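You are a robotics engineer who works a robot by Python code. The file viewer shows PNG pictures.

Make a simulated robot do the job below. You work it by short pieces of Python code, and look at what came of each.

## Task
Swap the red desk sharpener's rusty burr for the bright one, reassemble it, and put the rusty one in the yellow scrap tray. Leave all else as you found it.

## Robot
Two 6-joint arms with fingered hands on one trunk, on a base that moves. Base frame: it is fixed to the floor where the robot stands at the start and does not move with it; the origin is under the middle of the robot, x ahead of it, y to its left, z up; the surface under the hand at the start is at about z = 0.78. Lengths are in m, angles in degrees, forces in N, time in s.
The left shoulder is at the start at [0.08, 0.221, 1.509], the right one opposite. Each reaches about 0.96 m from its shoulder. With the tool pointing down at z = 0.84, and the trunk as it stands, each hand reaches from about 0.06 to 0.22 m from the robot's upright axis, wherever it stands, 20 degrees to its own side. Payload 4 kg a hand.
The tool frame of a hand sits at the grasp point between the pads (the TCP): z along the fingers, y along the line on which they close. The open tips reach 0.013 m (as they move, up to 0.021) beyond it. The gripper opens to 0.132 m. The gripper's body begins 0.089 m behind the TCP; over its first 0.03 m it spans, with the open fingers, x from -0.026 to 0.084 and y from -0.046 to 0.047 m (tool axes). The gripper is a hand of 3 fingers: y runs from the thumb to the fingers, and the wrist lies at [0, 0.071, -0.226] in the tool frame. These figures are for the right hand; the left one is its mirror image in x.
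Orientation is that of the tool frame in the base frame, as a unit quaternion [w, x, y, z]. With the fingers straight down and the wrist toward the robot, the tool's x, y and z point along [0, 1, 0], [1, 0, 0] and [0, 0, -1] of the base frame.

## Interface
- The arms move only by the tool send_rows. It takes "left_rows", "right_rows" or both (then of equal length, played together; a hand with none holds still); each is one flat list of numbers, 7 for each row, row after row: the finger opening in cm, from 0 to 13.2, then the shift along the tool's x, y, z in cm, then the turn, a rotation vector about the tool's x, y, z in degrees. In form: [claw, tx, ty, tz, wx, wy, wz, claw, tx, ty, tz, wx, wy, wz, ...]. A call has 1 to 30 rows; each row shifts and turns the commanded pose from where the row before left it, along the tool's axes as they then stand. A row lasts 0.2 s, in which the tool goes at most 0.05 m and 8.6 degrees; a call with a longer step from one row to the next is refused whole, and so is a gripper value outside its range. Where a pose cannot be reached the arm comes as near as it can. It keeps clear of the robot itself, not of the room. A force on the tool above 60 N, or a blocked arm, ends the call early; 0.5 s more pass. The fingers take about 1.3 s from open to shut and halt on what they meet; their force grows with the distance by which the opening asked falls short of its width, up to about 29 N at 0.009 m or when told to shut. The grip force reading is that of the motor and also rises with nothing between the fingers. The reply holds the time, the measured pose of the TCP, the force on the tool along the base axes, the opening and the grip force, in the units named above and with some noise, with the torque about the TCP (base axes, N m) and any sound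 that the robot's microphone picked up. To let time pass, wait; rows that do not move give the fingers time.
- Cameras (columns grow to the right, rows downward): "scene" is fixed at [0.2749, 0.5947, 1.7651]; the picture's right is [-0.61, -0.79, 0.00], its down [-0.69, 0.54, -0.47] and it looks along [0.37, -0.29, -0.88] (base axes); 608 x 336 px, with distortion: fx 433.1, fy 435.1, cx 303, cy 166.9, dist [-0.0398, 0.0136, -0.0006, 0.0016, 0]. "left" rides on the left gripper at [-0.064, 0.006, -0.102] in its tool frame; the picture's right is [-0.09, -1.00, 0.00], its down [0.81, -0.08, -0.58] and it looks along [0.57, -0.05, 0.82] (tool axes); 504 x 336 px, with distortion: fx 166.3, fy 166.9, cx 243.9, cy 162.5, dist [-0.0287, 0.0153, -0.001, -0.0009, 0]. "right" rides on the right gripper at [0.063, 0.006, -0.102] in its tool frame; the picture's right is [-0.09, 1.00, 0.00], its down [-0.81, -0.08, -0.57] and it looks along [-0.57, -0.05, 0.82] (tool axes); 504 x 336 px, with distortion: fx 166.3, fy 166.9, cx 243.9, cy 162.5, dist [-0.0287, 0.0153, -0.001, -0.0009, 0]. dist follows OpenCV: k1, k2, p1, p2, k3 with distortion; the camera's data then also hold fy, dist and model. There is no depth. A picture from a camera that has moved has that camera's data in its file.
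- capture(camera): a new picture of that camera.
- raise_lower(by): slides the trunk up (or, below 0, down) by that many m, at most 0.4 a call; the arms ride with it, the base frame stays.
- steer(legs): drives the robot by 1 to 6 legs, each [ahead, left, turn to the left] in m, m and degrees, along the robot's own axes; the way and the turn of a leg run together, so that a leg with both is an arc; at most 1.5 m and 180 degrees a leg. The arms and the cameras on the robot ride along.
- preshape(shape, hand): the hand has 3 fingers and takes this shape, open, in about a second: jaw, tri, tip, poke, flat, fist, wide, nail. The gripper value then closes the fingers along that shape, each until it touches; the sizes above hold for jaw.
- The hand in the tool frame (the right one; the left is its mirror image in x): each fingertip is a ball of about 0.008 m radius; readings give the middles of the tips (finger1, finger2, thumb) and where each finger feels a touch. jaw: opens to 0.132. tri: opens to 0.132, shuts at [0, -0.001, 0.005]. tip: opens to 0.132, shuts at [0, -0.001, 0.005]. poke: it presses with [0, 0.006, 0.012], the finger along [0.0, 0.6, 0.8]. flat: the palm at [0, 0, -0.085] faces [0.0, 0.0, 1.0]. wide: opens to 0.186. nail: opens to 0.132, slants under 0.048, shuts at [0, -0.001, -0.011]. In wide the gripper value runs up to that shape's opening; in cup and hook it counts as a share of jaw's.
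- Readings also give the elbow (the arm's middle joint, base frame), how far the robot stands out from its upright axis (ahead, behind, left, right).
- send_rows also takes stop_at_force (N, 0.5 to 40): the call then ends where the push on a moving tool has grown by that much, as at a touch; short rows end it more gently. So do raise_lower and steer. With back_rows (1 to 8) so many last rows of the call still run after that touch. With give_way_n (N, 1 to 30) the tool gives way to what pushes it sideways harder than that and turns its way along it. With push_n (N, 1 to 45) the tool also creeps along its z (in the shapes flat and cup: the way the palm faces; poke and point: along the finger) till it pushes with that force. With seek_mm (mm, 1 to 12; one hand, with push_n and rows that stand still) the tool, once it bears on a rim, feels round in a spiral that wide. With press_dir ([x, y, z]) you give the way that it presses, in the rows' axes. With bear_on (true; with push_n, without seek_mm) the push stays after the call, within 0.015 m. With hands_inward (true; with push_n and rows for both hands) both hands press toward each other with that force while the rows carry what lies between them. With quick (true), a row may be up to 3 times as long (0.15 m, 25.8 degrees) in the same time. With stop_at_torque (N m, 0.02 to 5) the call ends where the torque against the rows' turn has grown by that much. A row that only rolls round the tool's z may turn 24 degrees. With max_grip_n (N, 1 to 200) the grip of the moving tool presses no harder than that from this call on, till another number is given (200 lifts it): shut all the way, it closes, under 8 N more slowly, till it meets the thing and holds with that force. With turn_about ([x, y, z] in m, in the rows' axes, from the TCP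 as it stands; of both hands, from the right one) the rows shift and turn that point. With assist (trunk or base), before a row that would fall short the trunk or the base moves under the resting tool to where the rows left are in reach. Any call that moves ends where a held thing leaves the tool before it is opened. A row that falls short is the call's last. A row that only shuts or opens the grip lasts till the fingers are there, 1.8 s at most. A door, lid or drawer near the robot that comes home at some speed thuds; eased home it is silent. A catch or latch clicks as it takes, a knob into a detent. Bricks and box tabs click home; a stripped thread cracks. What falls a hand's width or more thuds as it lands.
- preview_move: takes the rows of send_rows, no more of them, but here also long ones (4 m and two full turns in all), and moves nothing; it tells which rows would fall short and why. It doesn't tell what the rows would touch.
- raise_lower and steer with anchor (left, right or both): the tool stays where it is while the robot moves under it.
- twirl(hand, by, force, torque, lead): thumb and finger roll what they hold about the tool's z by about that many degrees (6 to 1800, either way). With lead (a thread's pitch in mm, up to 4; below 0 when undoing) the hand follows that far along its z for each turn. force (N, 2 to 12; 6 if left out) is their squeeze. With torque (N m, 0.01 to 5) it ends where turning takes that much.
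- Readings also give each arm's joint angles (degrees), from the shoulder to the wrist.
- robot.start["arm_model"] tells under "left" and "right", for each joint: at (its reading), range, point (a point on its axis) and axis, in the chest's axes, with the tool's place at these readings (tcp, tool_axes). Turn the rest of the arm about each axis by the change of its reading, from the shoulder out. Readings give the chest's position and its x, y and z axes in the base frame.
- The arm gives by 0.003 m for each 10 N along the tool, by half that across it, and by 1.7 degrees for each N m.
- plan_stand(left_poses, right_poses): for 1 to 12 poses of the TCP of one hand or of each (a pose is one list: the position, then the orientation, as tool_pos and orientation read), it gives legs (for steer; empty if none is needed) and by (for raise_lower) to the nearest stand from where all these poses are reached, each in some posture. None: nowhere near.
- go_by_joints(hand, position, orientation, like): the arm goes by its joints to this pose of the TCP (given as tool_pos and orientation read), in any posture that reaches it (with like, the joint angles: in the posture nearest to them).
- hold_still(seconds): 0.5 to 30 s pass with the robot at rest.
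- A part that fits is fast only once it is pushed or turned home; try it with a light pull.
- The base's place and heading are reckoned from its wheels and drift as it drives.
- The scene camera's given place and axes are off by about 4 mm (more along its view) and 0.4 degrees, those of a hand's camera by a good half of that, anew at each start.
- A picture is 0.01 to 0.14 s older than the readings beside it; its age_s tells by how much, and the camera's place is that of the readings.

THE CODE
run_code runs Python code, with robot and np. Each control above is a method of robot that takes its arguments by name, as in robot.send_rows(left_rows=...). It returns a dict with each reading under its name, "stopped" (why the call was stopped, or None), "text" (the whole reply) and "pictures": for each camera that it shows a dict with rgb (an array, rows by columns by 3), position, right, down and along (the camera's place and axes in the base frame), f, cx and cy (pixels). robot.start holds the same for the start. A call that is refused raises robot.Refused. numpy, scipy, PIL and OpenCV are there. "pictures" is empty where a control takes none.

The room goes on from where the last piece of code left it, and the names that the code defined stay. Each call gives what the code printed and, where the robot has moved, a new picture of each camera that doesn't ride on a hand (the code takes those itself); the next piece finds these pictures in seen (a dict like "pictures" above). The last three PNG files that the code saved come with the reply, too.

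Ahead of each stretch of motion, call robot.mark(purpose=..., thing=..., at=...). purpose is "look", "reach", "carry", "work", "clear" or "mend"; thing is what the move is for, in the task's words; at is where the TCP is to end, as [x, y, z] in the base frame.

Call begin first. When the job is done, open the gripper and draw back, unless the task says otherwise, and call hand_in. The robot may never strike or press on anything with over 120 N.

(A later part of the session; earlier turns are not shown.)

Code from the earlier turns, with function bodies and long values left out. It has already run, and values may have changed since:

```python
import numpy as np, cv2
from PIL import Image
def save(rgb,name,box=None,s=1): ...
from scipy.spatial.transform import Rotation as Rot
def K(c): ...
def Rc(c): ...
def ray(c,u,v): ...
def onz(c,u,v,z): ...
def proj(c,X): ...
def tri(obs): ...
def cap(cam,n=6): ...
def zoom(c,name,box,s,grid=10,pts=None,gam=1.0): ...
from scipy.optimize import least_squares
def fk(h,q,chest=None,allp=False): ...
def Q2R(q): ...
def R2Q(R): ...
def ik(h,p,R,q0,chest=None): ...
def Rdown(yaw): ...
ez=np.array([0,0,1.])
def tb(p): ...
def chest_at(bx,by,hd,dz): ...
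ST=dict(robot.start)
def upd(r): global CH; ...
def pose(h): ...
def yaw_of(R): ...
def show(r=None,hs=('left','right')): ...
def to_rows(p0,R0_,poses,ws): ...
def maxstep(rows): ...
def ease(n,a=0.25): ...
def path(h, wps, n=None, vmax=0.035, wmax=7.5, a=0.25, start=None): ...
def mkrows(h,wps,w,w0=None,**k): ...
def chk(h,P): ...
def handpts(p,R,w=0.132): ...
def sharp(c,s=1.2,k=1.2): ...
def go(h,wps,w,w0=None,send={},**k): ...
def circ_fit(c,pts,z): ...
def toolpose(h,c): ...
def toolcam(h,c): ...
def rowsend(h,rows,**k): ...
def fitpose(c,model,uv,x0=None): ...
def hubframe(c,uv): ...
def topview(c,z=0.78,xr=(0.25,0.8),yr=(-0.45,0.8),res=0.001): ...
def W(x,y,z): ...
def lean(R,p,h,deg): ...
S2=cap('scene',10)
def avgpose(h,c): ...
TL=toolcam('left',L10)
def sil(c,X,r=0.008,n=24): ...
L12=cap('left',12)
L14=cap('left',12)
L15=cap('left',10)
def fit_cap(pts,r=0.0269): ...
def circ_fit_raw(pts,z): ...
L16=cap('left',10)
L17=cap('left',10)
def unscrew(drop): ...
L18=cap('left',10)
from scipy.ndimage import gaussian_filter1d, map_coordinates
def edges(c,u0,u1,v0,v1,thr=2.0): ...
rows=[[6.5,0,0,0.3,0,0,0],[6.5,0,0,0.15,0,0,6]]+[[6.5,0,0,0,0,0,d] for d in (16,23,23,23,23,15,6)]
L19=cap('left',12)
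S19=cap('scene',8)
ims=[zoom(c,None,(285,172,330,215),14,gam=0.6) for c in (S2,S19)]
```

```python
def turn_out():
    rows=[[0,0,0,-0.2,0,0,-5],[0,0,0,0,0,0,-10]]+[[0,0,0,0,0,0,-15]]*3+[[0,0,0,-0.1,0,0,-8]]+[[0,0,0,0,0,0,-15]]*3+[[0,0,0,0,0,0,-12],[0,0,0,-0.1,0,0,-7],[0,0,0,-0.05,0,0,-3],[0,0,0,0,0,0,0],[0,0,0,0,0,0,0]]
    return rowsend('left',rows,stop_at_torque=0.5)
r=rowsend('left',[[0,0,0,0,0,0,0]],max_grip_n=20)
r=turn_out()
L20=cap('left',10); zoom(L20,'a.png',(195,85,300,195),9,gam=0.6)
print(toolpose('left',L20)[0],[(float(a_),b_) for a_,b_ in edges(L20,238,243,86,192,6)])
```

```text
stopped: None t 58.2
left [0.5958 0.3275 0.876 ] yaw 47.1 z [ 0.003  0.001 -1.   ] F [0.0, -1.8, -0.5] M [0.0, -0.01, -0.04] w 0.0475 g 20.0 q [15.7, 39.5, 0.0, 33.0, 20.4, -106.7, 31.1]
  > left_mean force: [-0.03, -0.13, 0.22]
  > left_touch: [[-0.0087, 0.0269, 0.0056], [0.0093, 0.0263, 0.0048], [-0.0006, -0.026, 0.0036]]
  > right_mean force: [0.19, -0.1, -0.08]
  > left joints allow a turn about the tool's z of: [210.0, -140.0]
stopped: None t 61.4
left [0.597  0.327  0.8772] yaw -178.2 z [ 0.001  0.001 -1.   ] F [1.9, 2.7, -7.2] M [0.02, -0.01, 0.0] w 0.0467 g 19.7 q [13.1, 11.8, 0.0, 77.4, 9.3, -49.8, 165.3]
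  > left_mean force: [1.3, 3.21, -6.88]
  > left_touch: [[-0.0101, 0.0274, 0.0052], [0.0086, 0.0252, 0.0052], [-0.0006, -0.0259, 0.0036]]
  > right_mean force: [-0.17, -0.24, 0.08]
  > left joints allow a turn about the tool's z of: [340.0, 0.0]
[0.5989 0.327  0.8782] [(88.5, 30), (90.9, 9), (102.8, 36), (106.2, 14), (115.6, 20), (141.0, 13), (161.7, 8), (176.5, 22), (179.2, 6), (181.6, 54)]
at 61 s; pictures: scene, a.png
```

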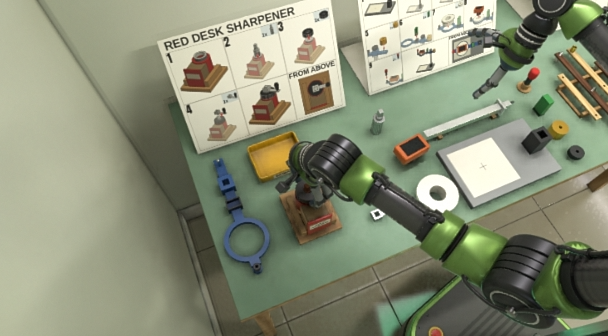

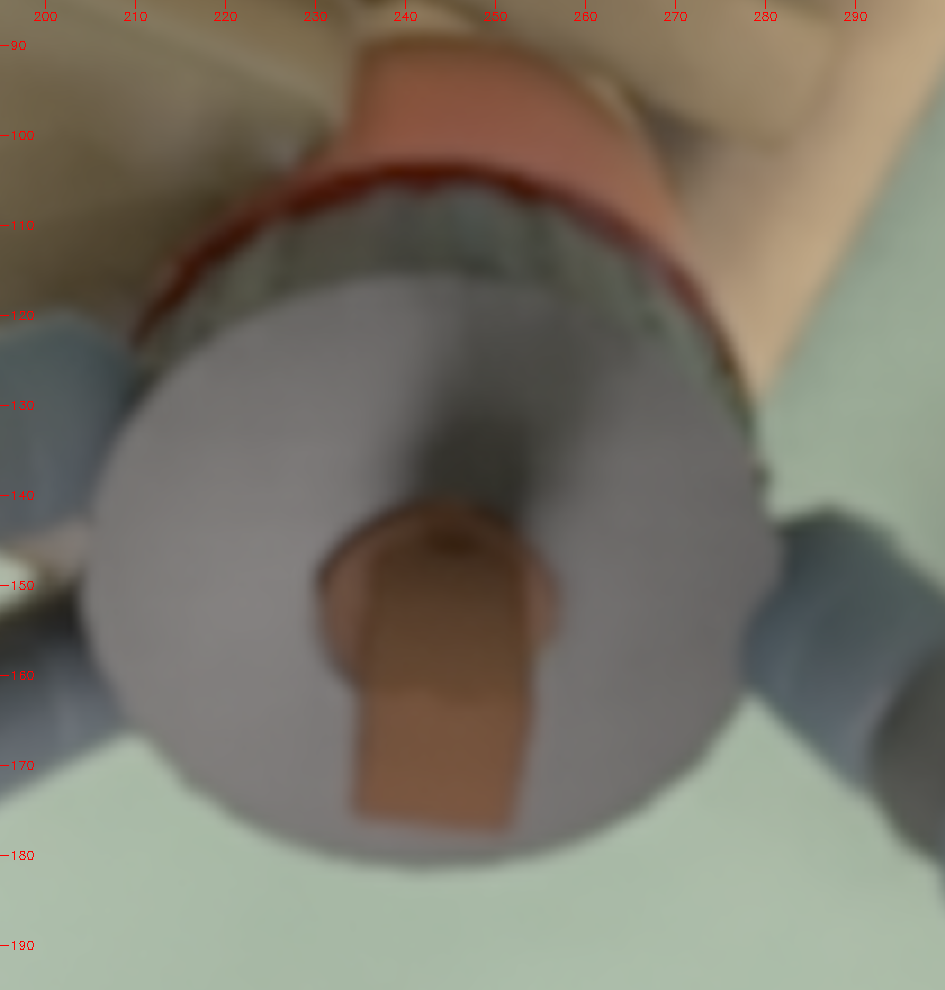

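```python
def fit_circle_img(c,T,x0,r,angs=None,win=3.0,it=4,fitr=False,fixz=False):
    x=np.array(list(x0)+[r],float)
    angs=np.radians(np.arange(0,360,6)) if angs is None else np.radians(angs)
    img=c['rgb'].astype(np.float32)
    def circ(x,dr=0): return proj(T,np.c_[x[0]+(x[3]+dr)*np.cos(angs),x[1]+(x[3]+dr)*np.sin(angs),np.full(len(angs),x[2])])
    free=[0,1]+([] if fixz else [2])+([3] if fitr else [])
    for k in range(it):
        P0=circ(x); N=circ(x,0.001)-P0; N/=np.linalg.norm(N,axis=1)[:,None]
        t=np.arange(-win,win+.01,0.1); pts=P0[:,None]+N[:,None]*t[None,:,None]
        v=np.stack([map_coordinates(img[...,ch],[pts[...,1],pts[...,0]],order=3,mode='nearest') for ch in range(3)],-1)
        g=np.linalg.norm(np.gradient(v,axis=1),axis=-1); j=g.argmax(1); ok=(j>0)&(j<len(t)-1); E=P0+N*t[j][:,None]
        def f(y):
            xx=x.copy(); xx[free]=y; return (((circ(xx)-E)*N).sum(1))[ok]
        s=least_squares(f,x[free],loss='cauchy',f_scale=0.5,x_scale=1e-3); x[free]=s.x; win=max(1.6,win*0.75)
    return x,E[ok],float(np.median(np.abs(s.fun)))
for n,c in [('L12',L12),('L15',L15),('L16',L16),('L18',L18),('L19',L19),('L20',L20)]:
    x,E,e=fit_circle_img(c,TL,[-0.001,0.0,-0.003],0.0269,win=4.5); print(n,x,round(e,2),toolpose('left',c)[0][2]-x[2])
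def swing_back(drop):
    return rowsend('left',[[6.5,0,0,drop*0.7,0,0,0],[6.5,0,0,drop*0.3,0,0,6]]+[[6.5,0,0,0,0,0,d] for d in (16,23,23,23,23,15,6)])
def centre_grip(target=(-0.0007,0.001,-0.004)):
    c=cap('left',4); x,E,e=fit_circle_img(c,TL,[-0.001,0.0,-0.003],0.0269,win=4.5); d=(x[:3]-np.array(target))*100
    print('cap',x,e,'top z',toolpose('left',c)[0][2]-x[2]); d=np.clip(d,-0.25,0.25)
    return rowsend('left',[[0,*d,0,0,0],[0,0,0,0,0,0,0]] if np.linalg.norm(d)>0.08 else [[0,0,0,0,0,0,0]],max_grip_n=20)
swing_back(0.37); centre_grip(); r=turn_out()
L21=cap('left',10); zoom(L21,'a.png',(195,85,300,195),9,gam=0.6)
```

```text
L12 [-0.001   0.0016 -0.0041  0.0269] 0.18 0.8779124127255974
L15 [-0.0013 -0.0019 -0.0018  0.0269] 0.26 0.8780822189407534
L16 [-0.0008  0.0012 -0.0044  0.0269] 0.2 0.8791861595585417
L18 [-0.0006  0.001  -0.0024  0.0269] 0.19 0.8801286156363908
L19 [-0.0017  0.0012 -0.0033  0.0269] 0.22 0.8797938316621875
L20 [-0.0025  0.0011 -0.0025  0.0269] 0.11 0.8807192242324358
stopped: None t 63.8
left [0.598  0.3253 0.8774] yaw 46.6 z [ 0.004 -0.001 -1.   ] F [0.3, 0.0, 0.1] M [0.04, -0.01, 0.01] w 0.0645 g 0.1 q [15.6, 39.7, 0.0, 33.0, 20.3, -106.9, 30.8]
  > left joints allow a turn about the tool's z of: [210.0, -140.0]
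cap [-0.0008  0.0006 -0.0023  0.0269] 0.20514739732367565 top z 0.8805358591249887
stopped: None t 64.9
left [0.5979 0.3267 0.876 ] yaw 46.7 z [ 0.007  0.002 -1.   ] F [0.2, -0.6, 0.2] M [-0.01, 0.02, 0.0] w 0.0481 g 17.6 q [15.5, 40.0, 0.0, 32.0, 20.3, -106.2, 30.8]
  > left_touch: [[-0.0088, 0.0254, 0.0068], [0.0098, 0.026, 0.0059], [0.0011, -0.0267, 0.0048]]
  > left joints allow a turn about the tool's z of: [60.0, -140.0]
stopped: None t 67.9
left [0.5971 0.3291 0.8775] yaw -178.1 z [ 0.001  0.001 -1.   ] F [4.6, 8.4, -4.2] M [0.05, -0.03, -0.04] w 0.0462 g 20.2 q [13.2, 11.7, 0.0, 77.3, 9.4, -49.7, 165.2]
  > left_mean force: [3.7, 7.8, -4.68]
  > left_touch: [[-0.0102, 0.0246, 0.0044], [0.0114, 0.0256, 0.0046], [0.0005, -0.0267, 0.0039]]
  > right_mean force: [-0.06, -0.05, 0.17]
  > left joints allow a turn about the tool's z of: [340.0, 0.0]
at 68 s; pictures: scene, a.png
```

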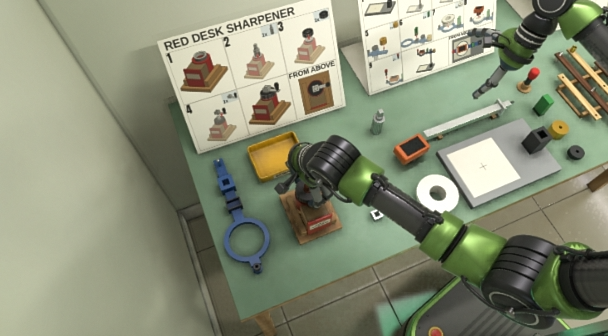

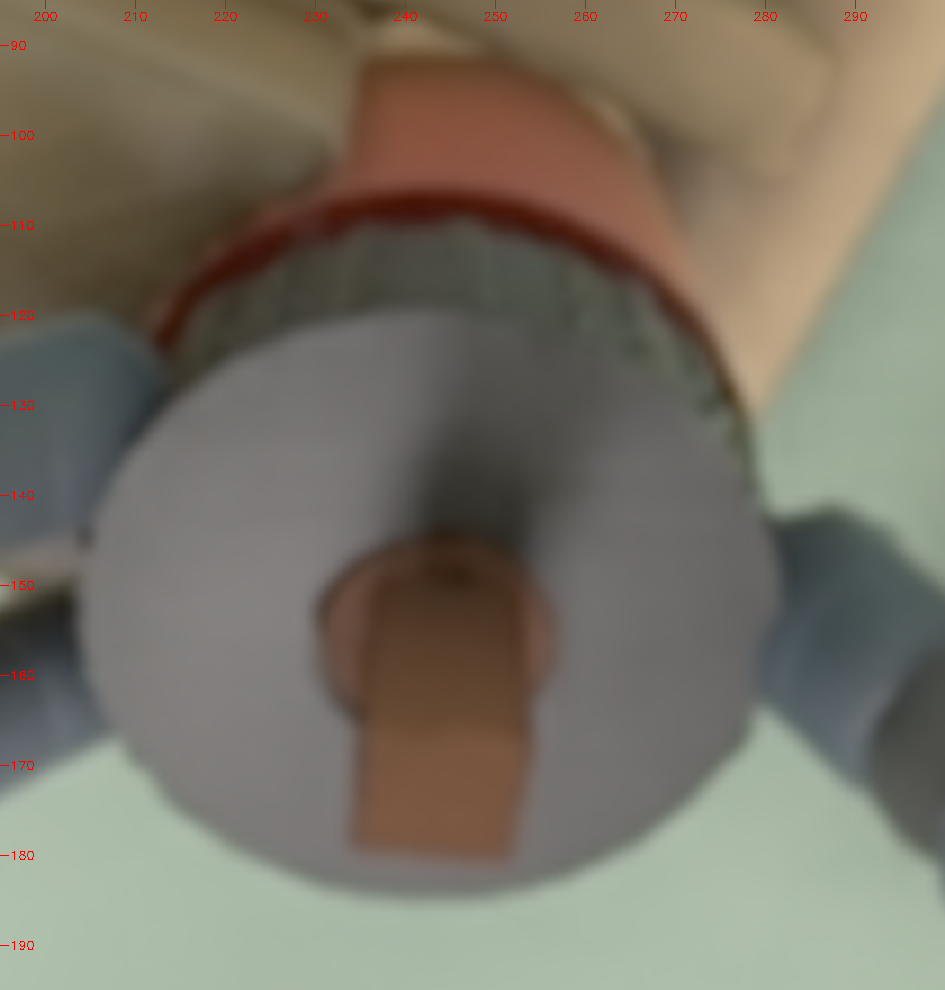

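```python
p,R=pose('left'); d=R.T@np.array([0.0008,0.0018,0])*100
r=rowsend('left',[[0,d[0],d[1],0,0,0,0],[0,0,0,-0.1,0,0,0],[0,0,0,-0.1,0,0,0],[0,0,0,0,0,0,0],[0,0,0,0,0,0,0]])
c=cap('left',6); x,E,e=fit_circle_img(c,TL,[-0.001,0.0,-0.003],0.0269,win=4.5); print(x,toolpose('left',c)[0][2]-x[2])
```

```text
stopped: None t 69.0
left [0.5971 0.3294 0.8778] yaw -177.9 z [-0.001 -0.004 -1.   ] F [4.4, 3.7, -8.4] M [0.02, -0.07, -0.03] w 0.0461 g 19.5 q [13.4, 11.7, 0.0, 77.4, 9.6, -49.9, 165.0]
  > left_mean force: [3.5, 3.74, -7.5]
  > left_touch: [[-0.0101, 0.0251, 0.005], [0.011, 0.0264, 0.005], [0.0011, -0.0273, 0.004]]
  > right_mean force: [0.04, -0.11, -0.5]
  > left joints allow a turn about the tool's z of: [340.0, 0.0]
[-0.0005  0.0009 -0.0042  0.0269] 0.8824183171027074
at 69 s; pictures: scene
```

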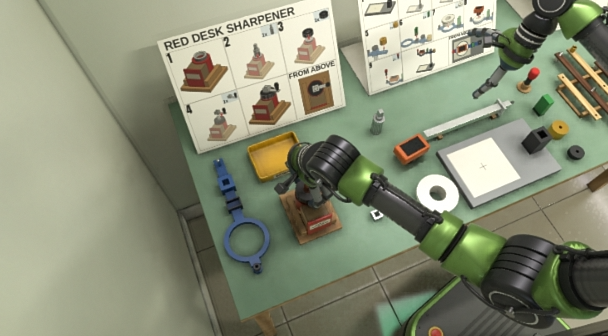

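```python
def roll_rows(h,spec,w):
    # spec: list of (base shift in m, roll in deg about tool z)
    p,R=pose(h); rows=[]
    for d,a in spec:
        s=R.T@np.array(d,float)*100; rows.append([w,*s,0,0,a]); R=R@Rot.from_rotvec([0,0,np.radians(a)]).as_matrix()
    return rows
Z=[0,0,0]; LAT=np.array([0.0009,0.0018,0])
def swing_back(drop):
    return rowsend('left',roll_rows('left',[(-LAT/2-ez*drop*.7,0),(-LAT/2-ez*drop*.3,6)]+[(Z,d) for d in (16,23,23,23,23,15,6)],6.5))
def turn_out():
    spec=[(ez*.002,-5),(Z,-10)]+[(Z,-15)]*3+[(ez*.001+LAT/2,-8)]+[(Z,-15)]*3+[(Z,-12),(ez*.001+LAT/2,-7),(ez*.001,-3),(Z,0),(Z,0)]
    r=rowsend('left',roll_rows('left',spec,0),stop_at_torque=0.5)
    c=cap('left',6); x,E,e=fit_circle_img(c,TL,[-0.001,0.0,-0.003],0.0269,win=4.5); print('cap after',x,toolpose('left',c)[0][2]-x[2])
    zoom(c,'a.png',(195,85,300,195),9,gam=0.6); return r,c
swing_back(0.0056); centre_grip(); r,L22=turn_out()
```

```text
stopped: None t 71.4
left [0.5966 0.3263 0.8782] yaw 46.9 z [ 0.004 -0.001 -1.   ] F [-0.1, -0.2, 0.3] M [0.03, -0.02, -0.01] w 0.0651 g 0.2 q [15.5, 39.4, 0.0, 33.2, 20.5, -106.8, 31.1]
  > left joints allow a turn about the tool's z of: [210.0, -140.0]
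cap [-0.0011  0.0024 -0.0047  0.0269] 0.17549176549724893 top z 0.8812690069900635
stopped: None t 72.5
left [0.5976 0.3276 0.8768] yaw 46.9 z [ 0.002 -0.001 -1.   ] F [0.6, 0.9, 0.9] M [-0.04, 0.01, 0.01] w 0.0491 g 18.3 q [15.7, 40.1, 0.0, 32.1, 20.4, -106.4, 30.9]
  > left_touch: [[-0.0094, 0.0251, 0.0061], [0.0087, 0.0251, 0.0058], [-0.0005, -0.0273, 0.0039]]
  > left joints allow a turn about the tool's z of: [210.0, -140.0]
stopped: None t 75.6
left [0.5993 0.328  0.8789] yaw -178.1 z [-0.001  0.004 -1.   ] F [-2.6, 0.6, -11.8] M [-0.03, 0.03, -0.06] w 0.0474 g 19.9 q [13.1, 12.0, 0.0, 77.3, 9.2, -50.0, 165.2]
  > left_mean force: [-1.48, 0.46, -11.61]
  > left_touch: [[-0.0115, 0.0269, 0.0049], [0.0101, 0.0273, 0.0056], [-0.0006, -0.0265, 0.0026]]
  > right_mean force: [0.1, -0.24, -0.25]
  > left joints allow a turn about the tool's z of: [340.0, 0.0]
cap after [-0.0018  0.0019 -0.0032  0.0269] 0.882182837348763
at 76 s; pictures: scene, a.png
```

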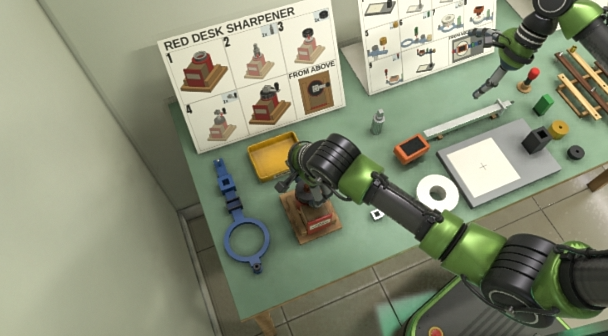

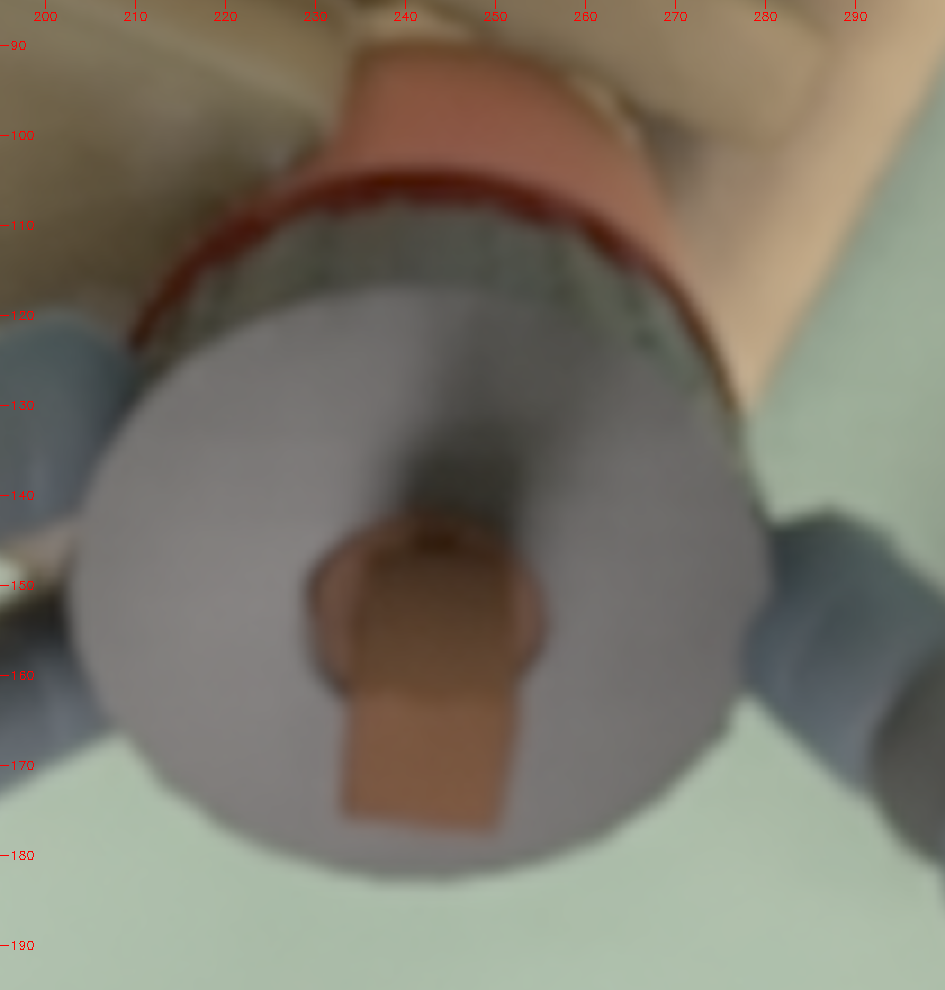

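```python
def turn_out():
    spec=[(ez*.0015,-5),(Z,-10)]+[(Z,-15)]*3+[(ez*.001+LAT/2,-8)]+[(Z,-15)]*3+[(Z,-12),(ez*.001+LAT/2,-7),(ez*.0005,-3),(Z,0),(Z,0)]
    r=rowsend('left',roll_rows('left',spec,0),stop_at_torque=0.5)
    c=cap('left',6); x,E,e=fit_circle_img(c,TL,[-0.001,0.0,-0.003],0.0269,win=4.5); print('cap after',x,toolpose('left',c)[0][2]-x[2])
    zoom(c,'a.png',(195,85,300,195),9,gam=0.6); return r,c
swing_back(0.0042); centre_grip(); r,L23=turn_out()
print([(float(a_),b_) for a_,b_ in edges(L22,238,243,86,192,6)]);print([(float(a_),b_) for a_,b_ in edges(L23,238,243,86,192,6)])
```

```text
stopped: None t 78.0
left [0.5985 0.3267 0.8768] yaw 46.6 z [ 0.    -0.004 -1.   ] F [0.2, 0.9, 0.6] M [0.02, 0.01, 0.0] w 0.0655 g 0.1 q [15.7, 41.1, 0.0, 30.1, 20.3, -105.8, 30.2]
  > left joints allow a turn about the tool's z of: [60.0, -140.0]
cap [-0.0005 -0.     -0.0055  0.0269] 0.19523367722131213 top z 0.882056839600289
stopped: None t 79.1
left [0.5989 0.3271 0.8798] yaw 46.6 z [ 0.001  0.004 -1.   ] F [0.7, 0.9, 0.3] M [-0.01, -0.02, -0.03] w 0.05 g 14.2 q [15.5, 39.7, 0.0, 33.2, 20.3, -107.1, 31.1]
  > left_touch: [[-0.0092, 0.0251, 0.005], -, [0.0009, -0.027, 0.0041]]
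  > left joints allow a turn about the tool's z of: [210.0, -140.0]
stopped: None t 82.1
left [0.5978 0.3294 0.8815] yaw -178.2 z [-0.001  0.004 -1.   ] F [3.3, 3.6, -7.9] M [0.03, 0.02, -0.01] w 0.0463 g 19.6 q [13.3, 11.8, 0.0, 77.9, 9.2, -50.4, 165.2]
  > left_mean force: [3.15, 2.88, -7.33]
  > left_touch: [[-0.0092, 0.0254, 0.0046], [0.0116, 0.0262, 0.0048], [0.0013, -0.026, 0.0041]]
  > right_mean force: [0.14, 0.3, 0.19]
  > left joints allow a turn about the tool's z of: [340.0, 0.0]
cap after [-0.0006  0.001  -0.002   0.0269] 0.8830407799724457
[(89.2, 30), (91.8, 10), (103.6, 34), (107.7, 14), (116.9, 17), (135.4, 8), (162.5, 8), (176.6, 20), (183.0, 56)]
[(90.0, 29), (93.3, 9), (104.6, 33), (109.2, 12), (118.3, 20), (136.2, 6), (143.4, 20), (162.2, 11), (176.2, 21), (183.3, 59)]
at 82 s; pictures: scene, a.png
```

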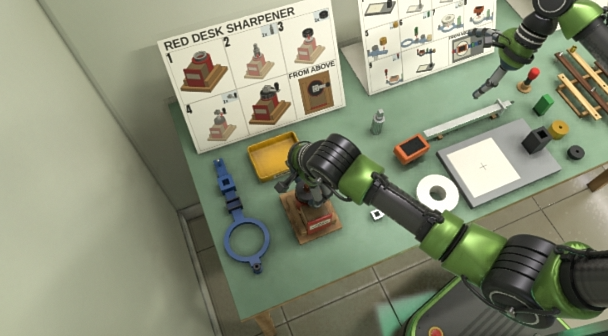

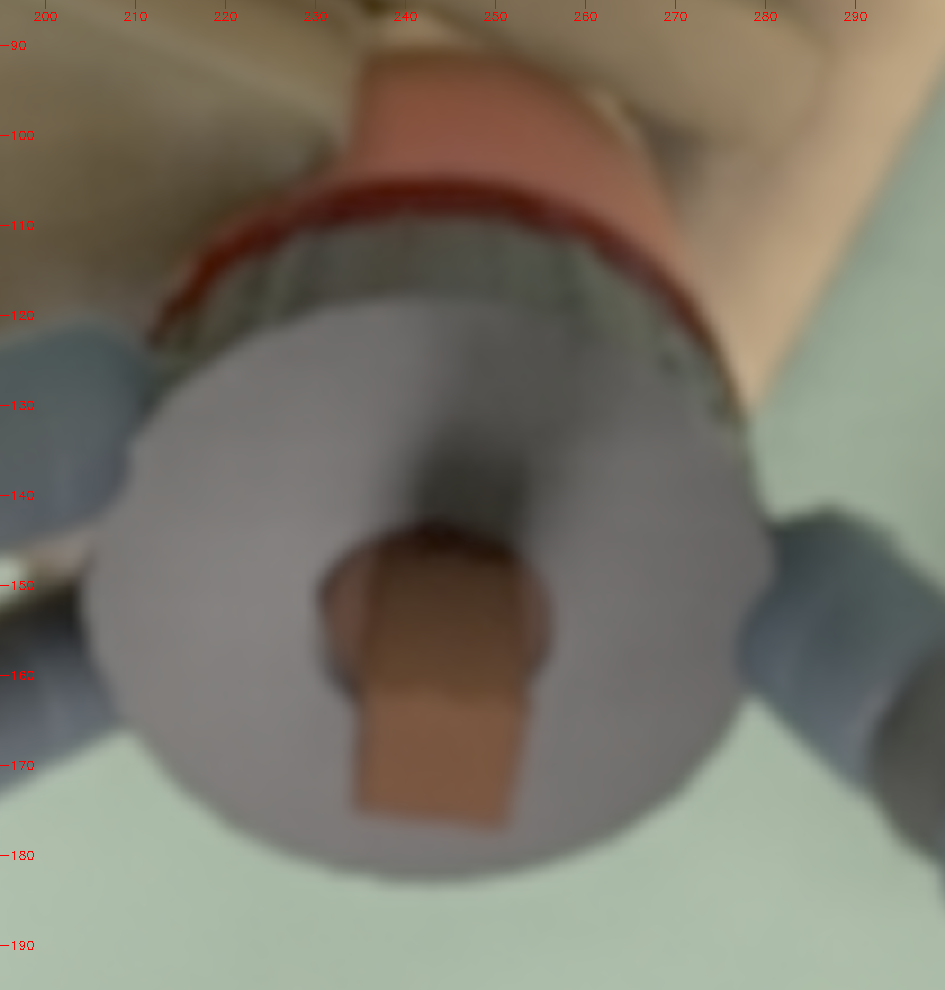

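```python
def centre_grip(target=(-0.0007,0.001,-0.0045)):
    c=cap('left',4); x,E,e=fit_circle_img(c,TL,[-0.001,0.0,-0.003],0.0269,win=4.5); d=(x[:3]-np.array(target))*100
    print('cap',x,e,'top z',toolpose('left',c)[0][2]-x[2]); d=np.clip(d*0.7,-0.25,0.25)
    return rowsend('left',([[6.2,*d,0,0,0]] if np.linalg.norm(d)>0.08 else [])+[[0,0,0,0,0,0,0]],max_grip_n=20)
total=853
for i in range(2):
    swing_back(0.0036); centre_grip(); r,L24=turn_out(); total+=135
    print('total',total)
    if r['stopped'] or r['left_mean force'][2]>-2.5: break
```

```text
stopped: None t 84.5
left [0.5991 0.3258 0.8811] yaw 46.9 z [ 0.004 -0.001 -1.   ] F [-0.4, 0.8, 0.2] M [0.0, -0.02, 0.03] w 0.065 g 0.1 q [15.6, 39.5, 0.0, 33.9, 20.6, -107.5, 31.4]
  > left joints allow a turn about the tool's z of: [210.0, -140.0]
cap [-0.0032  0.0006 -0.0046  0.0269] 0.25288784651213425 top z 0.8856838968618522
stopped: None t 86.0
left [0.5996 0.3249 0.8802] yaw 46.9 z [ 0.002 -0.001 -1.   ] F [-1.6, -1.2, -0.1] M [0.0, -0.01, 0.02] w 0.0488 g 20.3 q [15.4, 39.7, 0.0, 33.3, 20.6, -107.1, 31.5]
  > left_touch: [[-0.0075, 0.0257, 0.0052], [0.0102, 0.0275, 0.0046], [0.0009, -0.0272, 0.003]]
  > left joints allow a turn about the tool's z of: [210.0, -140.0]
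stopped: None t 89.0
left [0.5982 0.3312 0.8819] yaw -178.1 z [ 0.001 -0.001 -1.   ] F [0.6, 11.2, -5.2] M [0.06, 0.03, -0.08] w 0.0479 g 19.9 q [13.4, 11.9, 0.0, 77.8, 9.7, -50.4, 164.9]
  > left_mean force: [1.27, 10.31, -5.55]
  > left_touch: [[-0.0107, 0.0261, 0.0054], [0.0102, 0.0273, 0.0054], [0.0019, -0.0255, 0.003]]
  > right_mean force: [-0.16, -0.26, -0.17]
  > left joints allow a turn about the tool's z of: [340.0, 0.0]
cap after [ 0.0009  0.0019 -0.0018  0.0269] 0.884644706556311
total 988
stopped: None t 91.4
left [0.5978 0.3248 0.8797] yaw 46.7 z [ 0.001  0.004 -1.   ] F [0.5, -0.6, 0.4] M [0.01, 0.01, 0.04] w 0.0659 g 0.1 q [15.3, 39.3, 0.0, 34.1, 20.4, -107.6, 31.6]
  > left joints allow a turn about the tool's z of: [210.0, -140.0]
cap [-0.0024  0.0023 -0.006   0.0269] 0.33415267371440116 top z 0.8864978889188444
stopped: None t 93.0
left [0.5993 0.323  0.8815] yaw 46.7 z [ 0.001  0.002 -1.   ] F [-1.2, -1.7, -0.3] M [0.09, -0.05, -0.01] w 0.0463 g 19.7 q [15.3, 39.7, 0.0, 33.6, 20.5, -107.6, 31.6]
  > left_touch: [[-0.0089, 0.0241, 0.0042], [0.0107, 0.0281, 0.0043], [0.0005, -0.0266, 0.0044]]
  > left joints allow a turn about the tool's z of: [210.0, -140.0]
stopped: None t 96.0
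left [0.6007 0.3303 0.887 ] yaw -178.2 z [ 0.001  0.001 -1.   ] F [-2.6, 8.2, -1.4] M [0.08, 0.01, -0.1] w 0.0466 g 19.9 q [13.3, 12.2, 0.0, 78.0, 9.4, -51.0, 165.1]
  > left_mean force: [-2.51, 8.08, -1.16]
  > left_touch: [[-0.008, 0.0248, 0.0047], [0.0111, 0.0285, 0.0046], [0.0006, -0.0251, 0.0032]]
  > right_mean force: [-0.38, -0.12, 0.2]
  > left joints allow a turn about the tool's z of: [340.0, 0.0]
cap after [0.0034 0.0019 0.0021 0.0269] 0.884426282425494
total 1123
at 96 s; pictures: scene, a.png
```

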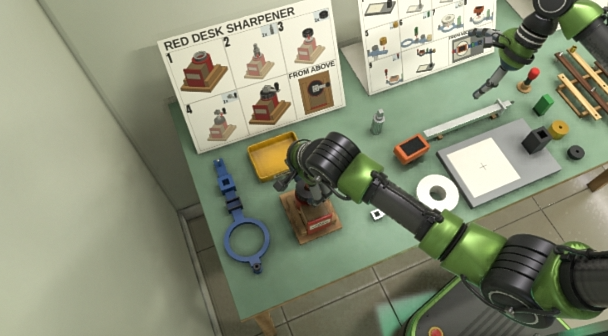

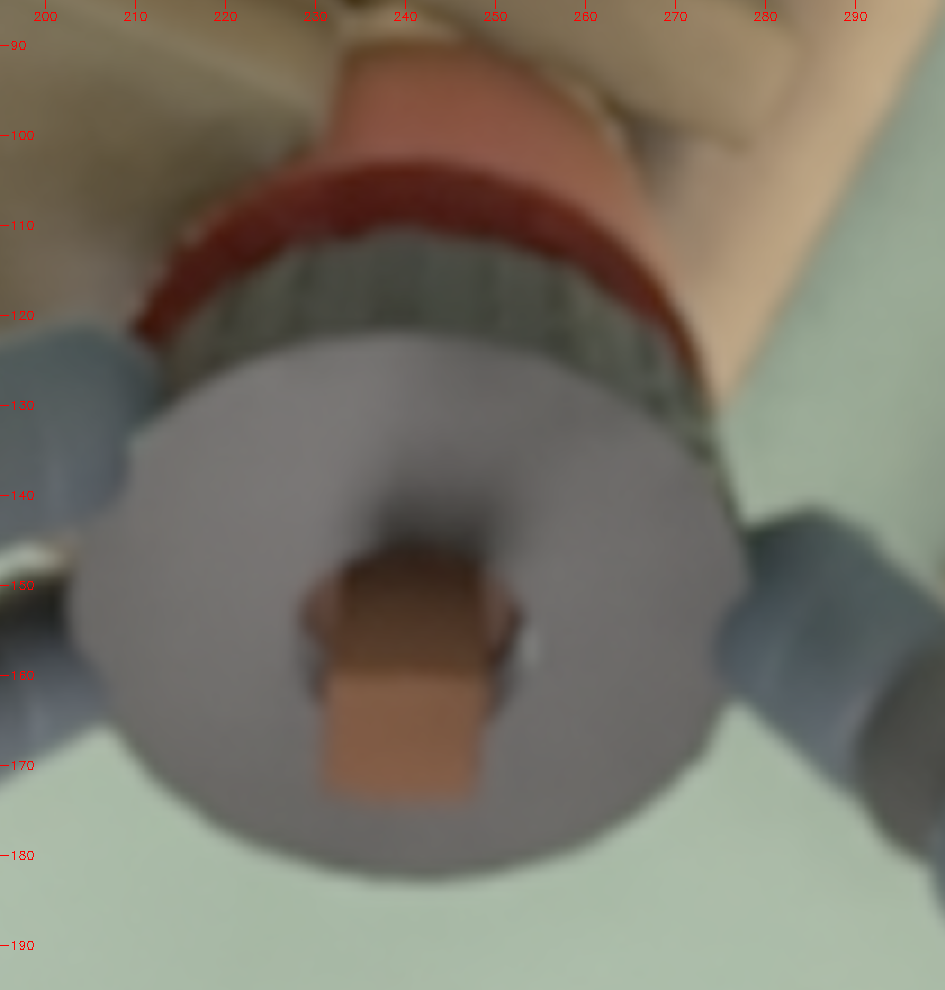

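```python
def fit_disc(c,T,x0,r,angs=None,win=3.0,it=5):
    x=np.array(list(x0),float)
    angs=np.radians(np.arange(0,360,5)) if angs is None else np.radians(angs)
    img=c['rgb'].astype(np.float32)
    def circ(x,dr=0): return proj(T,Rot.from_rotvec([x[3],x[4],0]).apply(np.c_[(r+dr)*np.cos(angs),(r+dr)*np.sin(angs),0*angs])+x[:3])
    for k in range(it):
        P0=circ(x); N=circ(x,0.001)-P0; N/=np.linalg.norm(N,axis=1)[:,None]
        t=np.arange(-win,win+.01,0.1); pts=P0[:,None]+N[:,None]*t[None,:,None]
        v=np.stack([map_coordinates(img[...,ch],[pts[...,1],pts[...,0]],order=3,mode='nearest') for ch in range(3)],-1)
        g=np.linalg.norm(np.gradient(v,axis=1),axis=-1); j=g.argmax(1); ok=(j>0)&(j<len(t)-1); E=P0+N*t[j][:,None]
        s=least_squares(lambda y:(((circ(y)-E)*N).sum(1))[ok],x,loss='cauchy',f_scale=0.4,x_scale=[1e-3]*3+[0.03]*2); x=s.x; win=max(1.6,win*0.75)
    return x,circ(x),float(np.median(np.abs(s.fun)))
L24=cap('left',12)
for n,c in [('L12',L12),('L16',L16),('L19',L19),('L22',L22),('L23',L23),('L24',L24)]:
    x,E,e=fit_disc(c,TL,[0,0.001,-0.003,0,0],0.0269,win=4.5); print(n,x[:3],np.degrees(x[3:]).round(1),round(e,2))
zoom(L24,'a.png',(195,85,300,195),9,gam=0.6,pts=E)
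```

```text
L12 [-0.0009  0.0013 -0.0041] [-0.9 -0.2] 0.16
L16 [-0.001   0.0012 -0.0048] [-0.3 -0.8] 0.11
L19 [-0.0023  0.0013 -0.0043] [ 0.7 -1.3] 0.25
L22 [-0.0022  0.0018 -0.0039] [-0.5 -0.8] 0.11
L23 [-0.001   0.0009 -0.0025] [-0.8 -0.3] 0.2
L24 [ 0.0013  0.0025 -0.0018] [ 0.8 -4.4] 0.12
at 96 s; pictures: a.png
```

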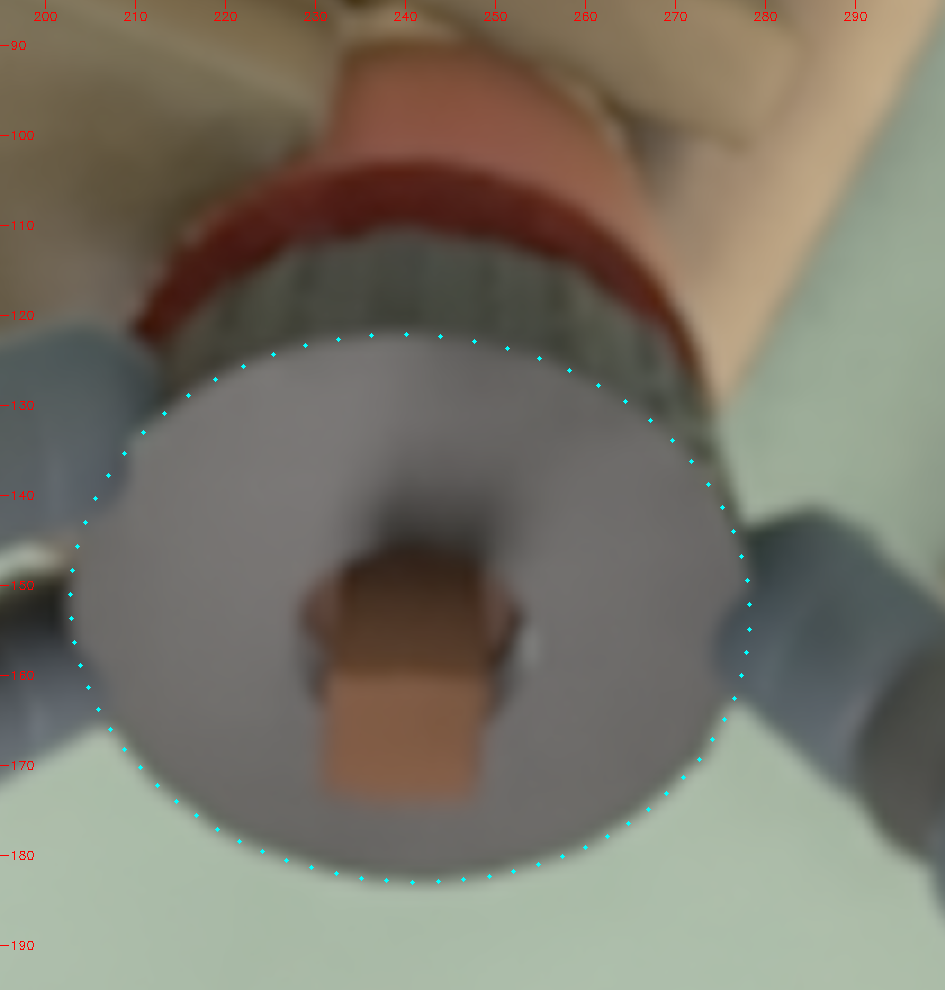

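```python
robot.mark(purpose='carry',thing="sharpener's cap",at=[0.6,0.331,0.925])
spec=[(np.array([-0.0006,0.0016,0]),0),(np.array([-0.0003,0.001,0.001]),0)]+[(ez*0.003,0)]*3+[(ez*0.005,0)]*3
r=rowsend('left',roll_rows('left',spec,0),stop_at_force=6)
L25=cap('left',12); x,E,e=fit_disc(L25,TL,[0,0.001,-0.003,0,0],0.0269,win=4.5); print(x[:3],np.degrees(x[3:]).round(1),round(e,2),toolpose('left',L25)[0])
zoom(L25,'a.png',(195,75,300,195),9,gam=0.6,pts=E)
```

```text
stopped: None t 98.1
left [0.5988 0.3291 0.9116] yaw -178.4 z [ 0.003  0.    -1.   ] F [-0.5, -0.1, -0.4] M [-0.03, 0.02, 0.04] w 0.0466 g 20.5 q [13.3, 11.8, 0.0, 82.7, 9.1, -55.2, 165.8]
  > left_touch: [[-0.009, 0.0242, 0.0059], [0.0109, 0.0283, 0.0055], [-0.0005, -0.0247, 0.0045]]
  > left joints allow a turn about the tool's z of: [140.0, 0.0]
[ 0.002   0.0021 -0.0019] [ 0.3 -2.1] 0.11 [0.5994 0.329  0.9122]
at 98 s; pictures: scene, a.png
```

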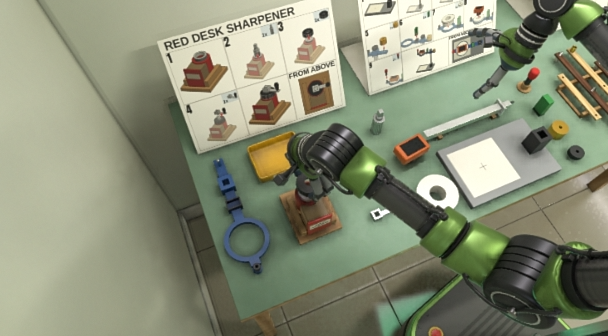

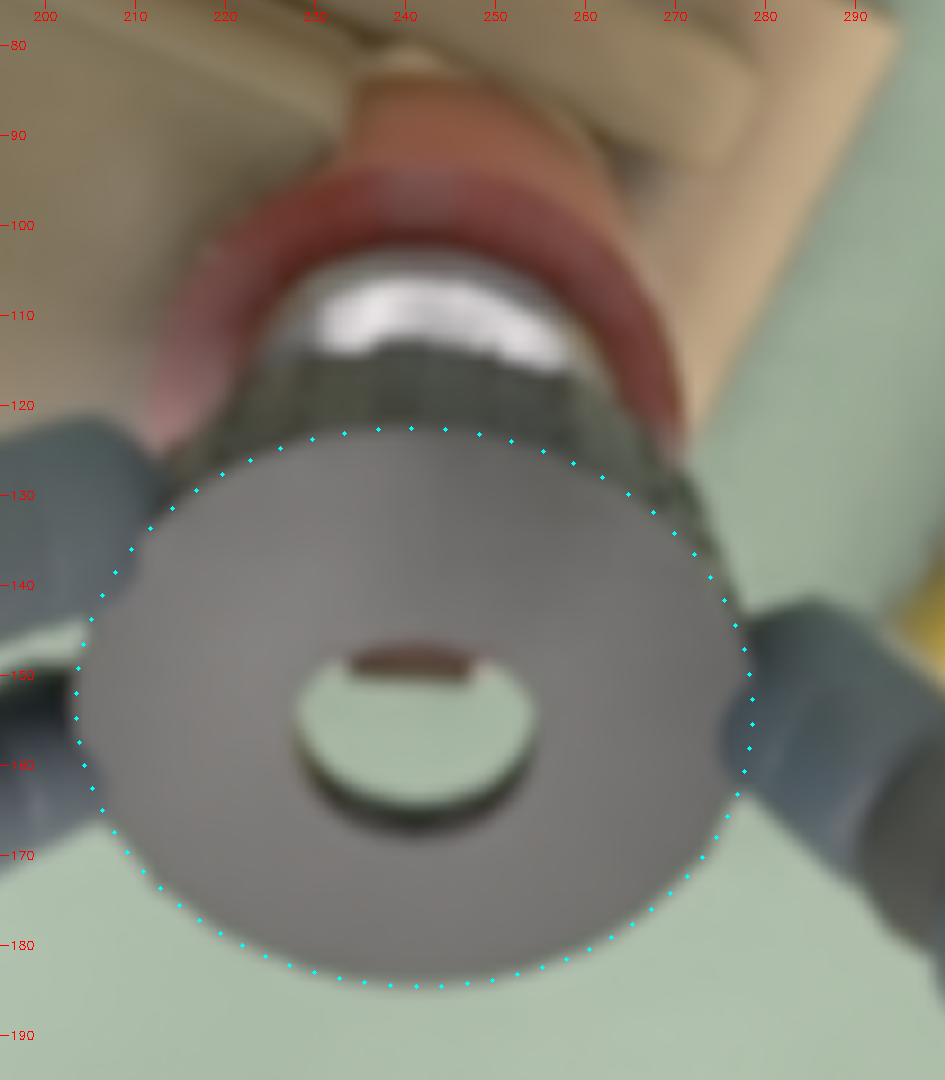

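```python
pcap=W(0.55,0.335,0.806)
robot.mark(purpose='carry',thing="sharpener's cap",at=[float(pcap[0]),float(pcap[1]),0.797])
s=avgpose('left',L25)
go('left',[(s[0]+[0,0,0.022],180),(W(0.515,0.41,0.938),168),(W(0.547,0.343,0.89),156),(pcap,152)],0,vmax=0.03,start=s)
r=rowsend('left',[[0,0,0,0.2,0,0,0]]*8,stop_at_force=2.5)
L26=cap('left',8); x,E,e=fit_disc(L26,TL,[0,0.001,-0.003,0,0],0.0269,win=4.5); print(x[:3],np.degrees(x[3:]).round(1),round(e,2),toolpose('left',L26)[0])
zoom(L26,'a.png',(195,75,300,195),7,gam=0.6,pts=E)
S4=cap('scene',10); zoom(S4,'b.png',(280,165,340,225),14)
```

```text
stopped: None t 101.3
left [0.6205 0.1712 0.8069] yaw 152.5 z [-0.004 -0.    -1.   ] F [-0.1, 0.1, -0.7] M [0.01, 0.0, 0.0] w 0.0467 g 19.6 q [-2.2, 19.2, 0.0, 54.5, 25.5, -39.4, 139.9]
  > left_touch: [[-0.0099, 0.0248, 0.0043], [0.0109, 0.0284, 0.005], [-0.0003, -0.025, 0.0043]]
  > left joints allow a turn about the tool's z of: [60.0, -10.0]
stopped: stopped in row 7 (left hand): the force on the tool changed by as much as was asked; the commanded pose now lies on the row's line, as far along as the tool got t 103.2
left [0.6222 0.1697 0.7966] yaw 152.1 z [-0.004 -0.    -1.   ] F [-0.7, -0.2, 1.9] M [0.02, -0.03, 0.02] w 0.0467 g 19.7 q [-2.1, 20.5, 0.0, 50.8, 27.4, -37.6, 137.4]
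  > left_touch: [[-0.0093, 0.0245, 0.0052], [0.0107, 0.0274, 0.0051], [-0.0005, -0.0262, 0.0038]]
  > left joints allow a turn about the tool's z of: [50.0, -10.0]
  > stopped in row 7 (left hand): the force on the tool changed by as much as was asked; the commanded pose now lies on the row's line, as far along as the tool got
[ 0.0018  0.0013 -0.0027] [-0.6 -0.8] 0.1 [0.6228 0.1684 0.7964]
at 103 s; pictures: scene, a.png, b.png
```

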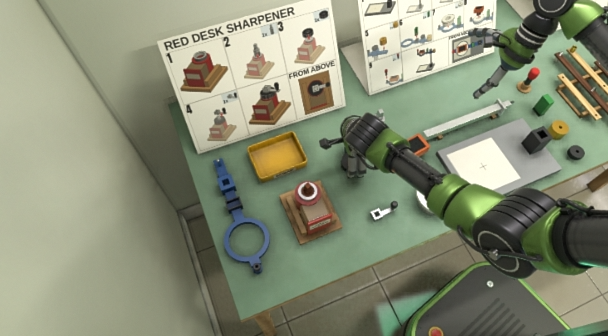

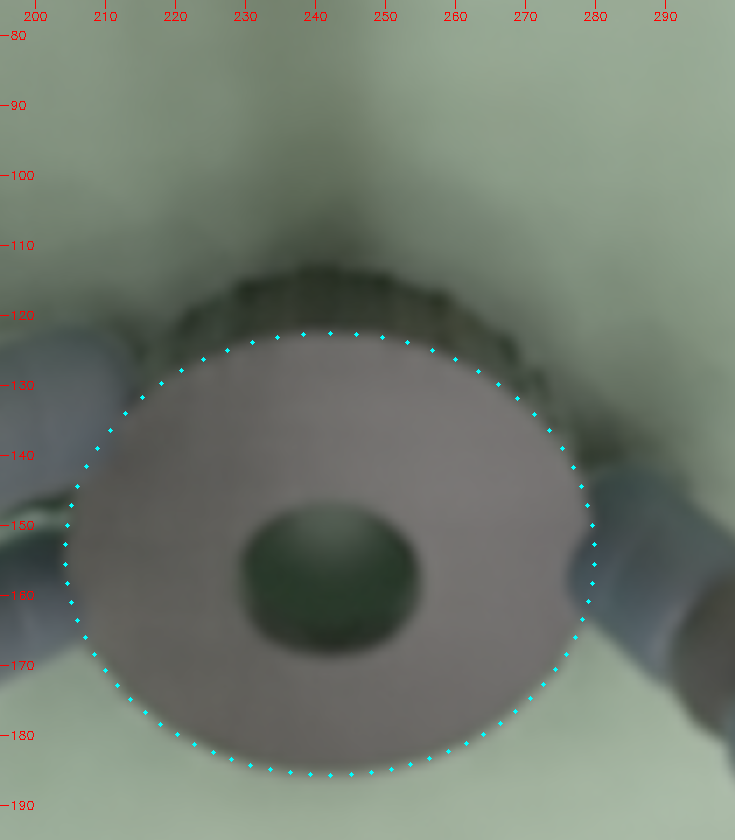

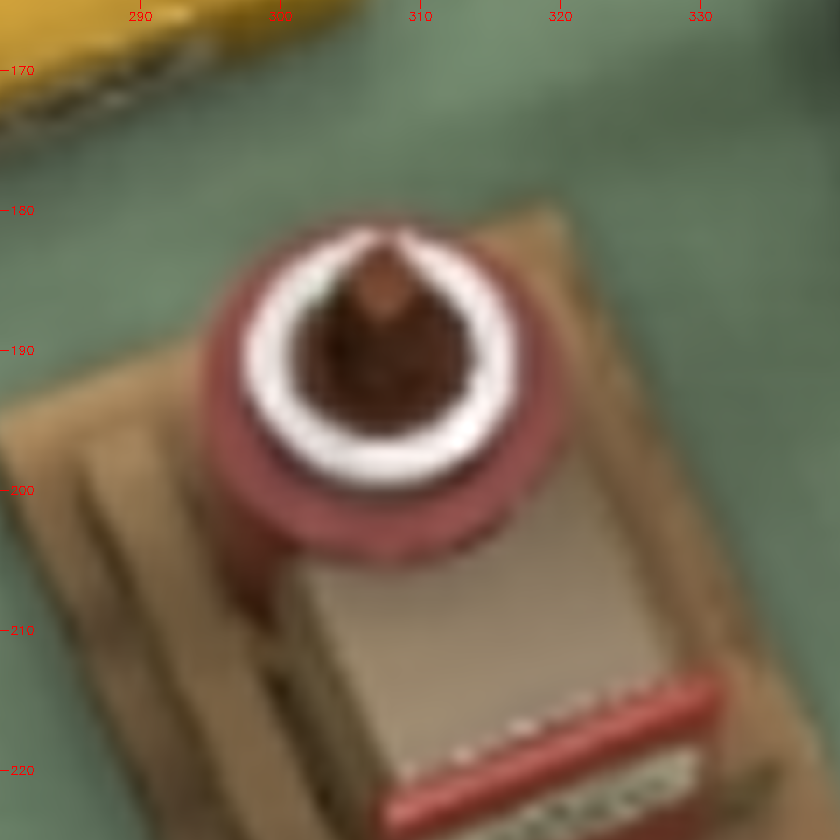

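```python
pcap_tool=toolpose('left',L26); CAPXY=(pcap_tool[0]+pcap_tool[1]@np.array([0.0022,0.0007,0]))[:2]; print(CAPXY)
robot.mark(purpose='clear',thing="sharpener's cap",at=[0.622,0.169,0.797])
r=upd(robot.preshape(shape='tip',hand='left')); show(r,('left',)); print(ST['left_fingertips'],ST['left_shape'])
c=cap('left',4); zoom(c,'a.png',(0,0,504,336),2,grid=20)
```

```text
[0.6212 0.1668]
stopped: None t 104.1
left [0.6222 0.1696 0.7956] yaw 152.1 z [-0.004 -0.    -1.   ] F [0.2, 0.1, 0.8] M [-0.01, -0.01, -0.01] w 0.131 g 0.1 q [-2.1, 20.5, 0.0, 50.7, 27.3, -37.6, 137.5]
[[-0.012, 0.0716, 0.0054], [0.0118, 0.0708, 0.0057], [0.0, -0.0737, 0.0057]] tip
at 104 s; pictures: scene, a.png
```

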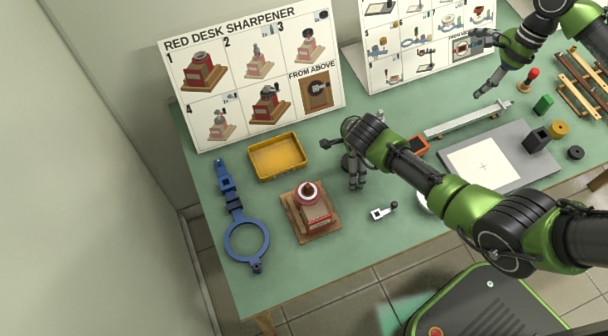

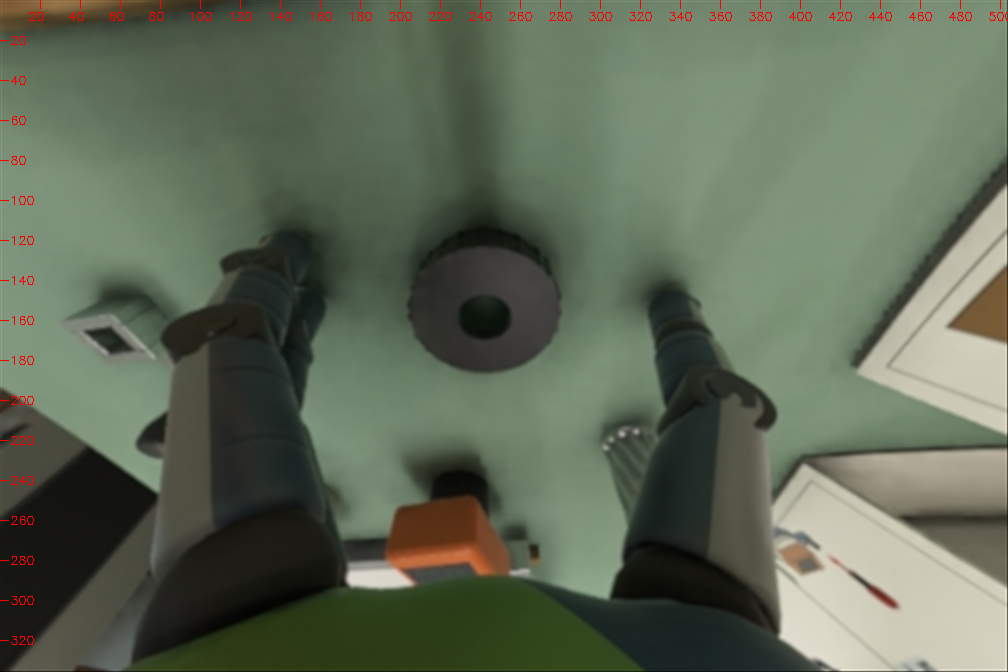

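```python
AX=np.array([0.5978,0.3278])
robot.mark(purpose='reach',thing="rusty burr",at=[0.598,0.328,0.894])
c=cap('left',1); s=avgpose('left',c)
rows,P=mkrows('left',[(s[0]+[0,0.002,0.04],151),(W(0.535,0.37,0.905),147),(W(0.495,0.455,0.932),141),([*AX,0.924],138)],3.4,vmax=0.03,start=s)
a_=np.array(rows).reshape(-1,7); a_[:,0]=np.interp(np.arange(len(a_)),[0,2,len(a_)-2],[13,12,3.4]); print(maxstep(a_.ravel()))
r=rowsend('left',a_)
L27=cap('left',14); zoom(sharp(L27),'a.png',(195,80,300,185),9,gam=0.6); print(toolpose('left',L27)[0],ST['left_fingertips'])
S5=cap('scene',8)
```

```text
(11, np.float64(3.22), np.float64(1.95))
stopped: None t 107.0
left [0.5941 0.3301 0.9261] yaw 138.3 z [ 0.006 -0.004 -1.   ] F [-0.2, 0.5, 0.1] M [-0.01, -0.01, 0.01] w 0.0356 g 0.0 q [18.8, 16.1, 0.0, 79.2, 35.5, -75.6, 116.5]
  > left joints allow a turn about the tool's z of: [80.0, -40.0]
[0.5972 0.3282 0.9262] [[-0.0125, 0.0266, 0.0051], [0.0124, 0.025, 0.0053], [0.0, -0.0276, 0.0034]]
at 107 s; pictures: scene, a.png
```

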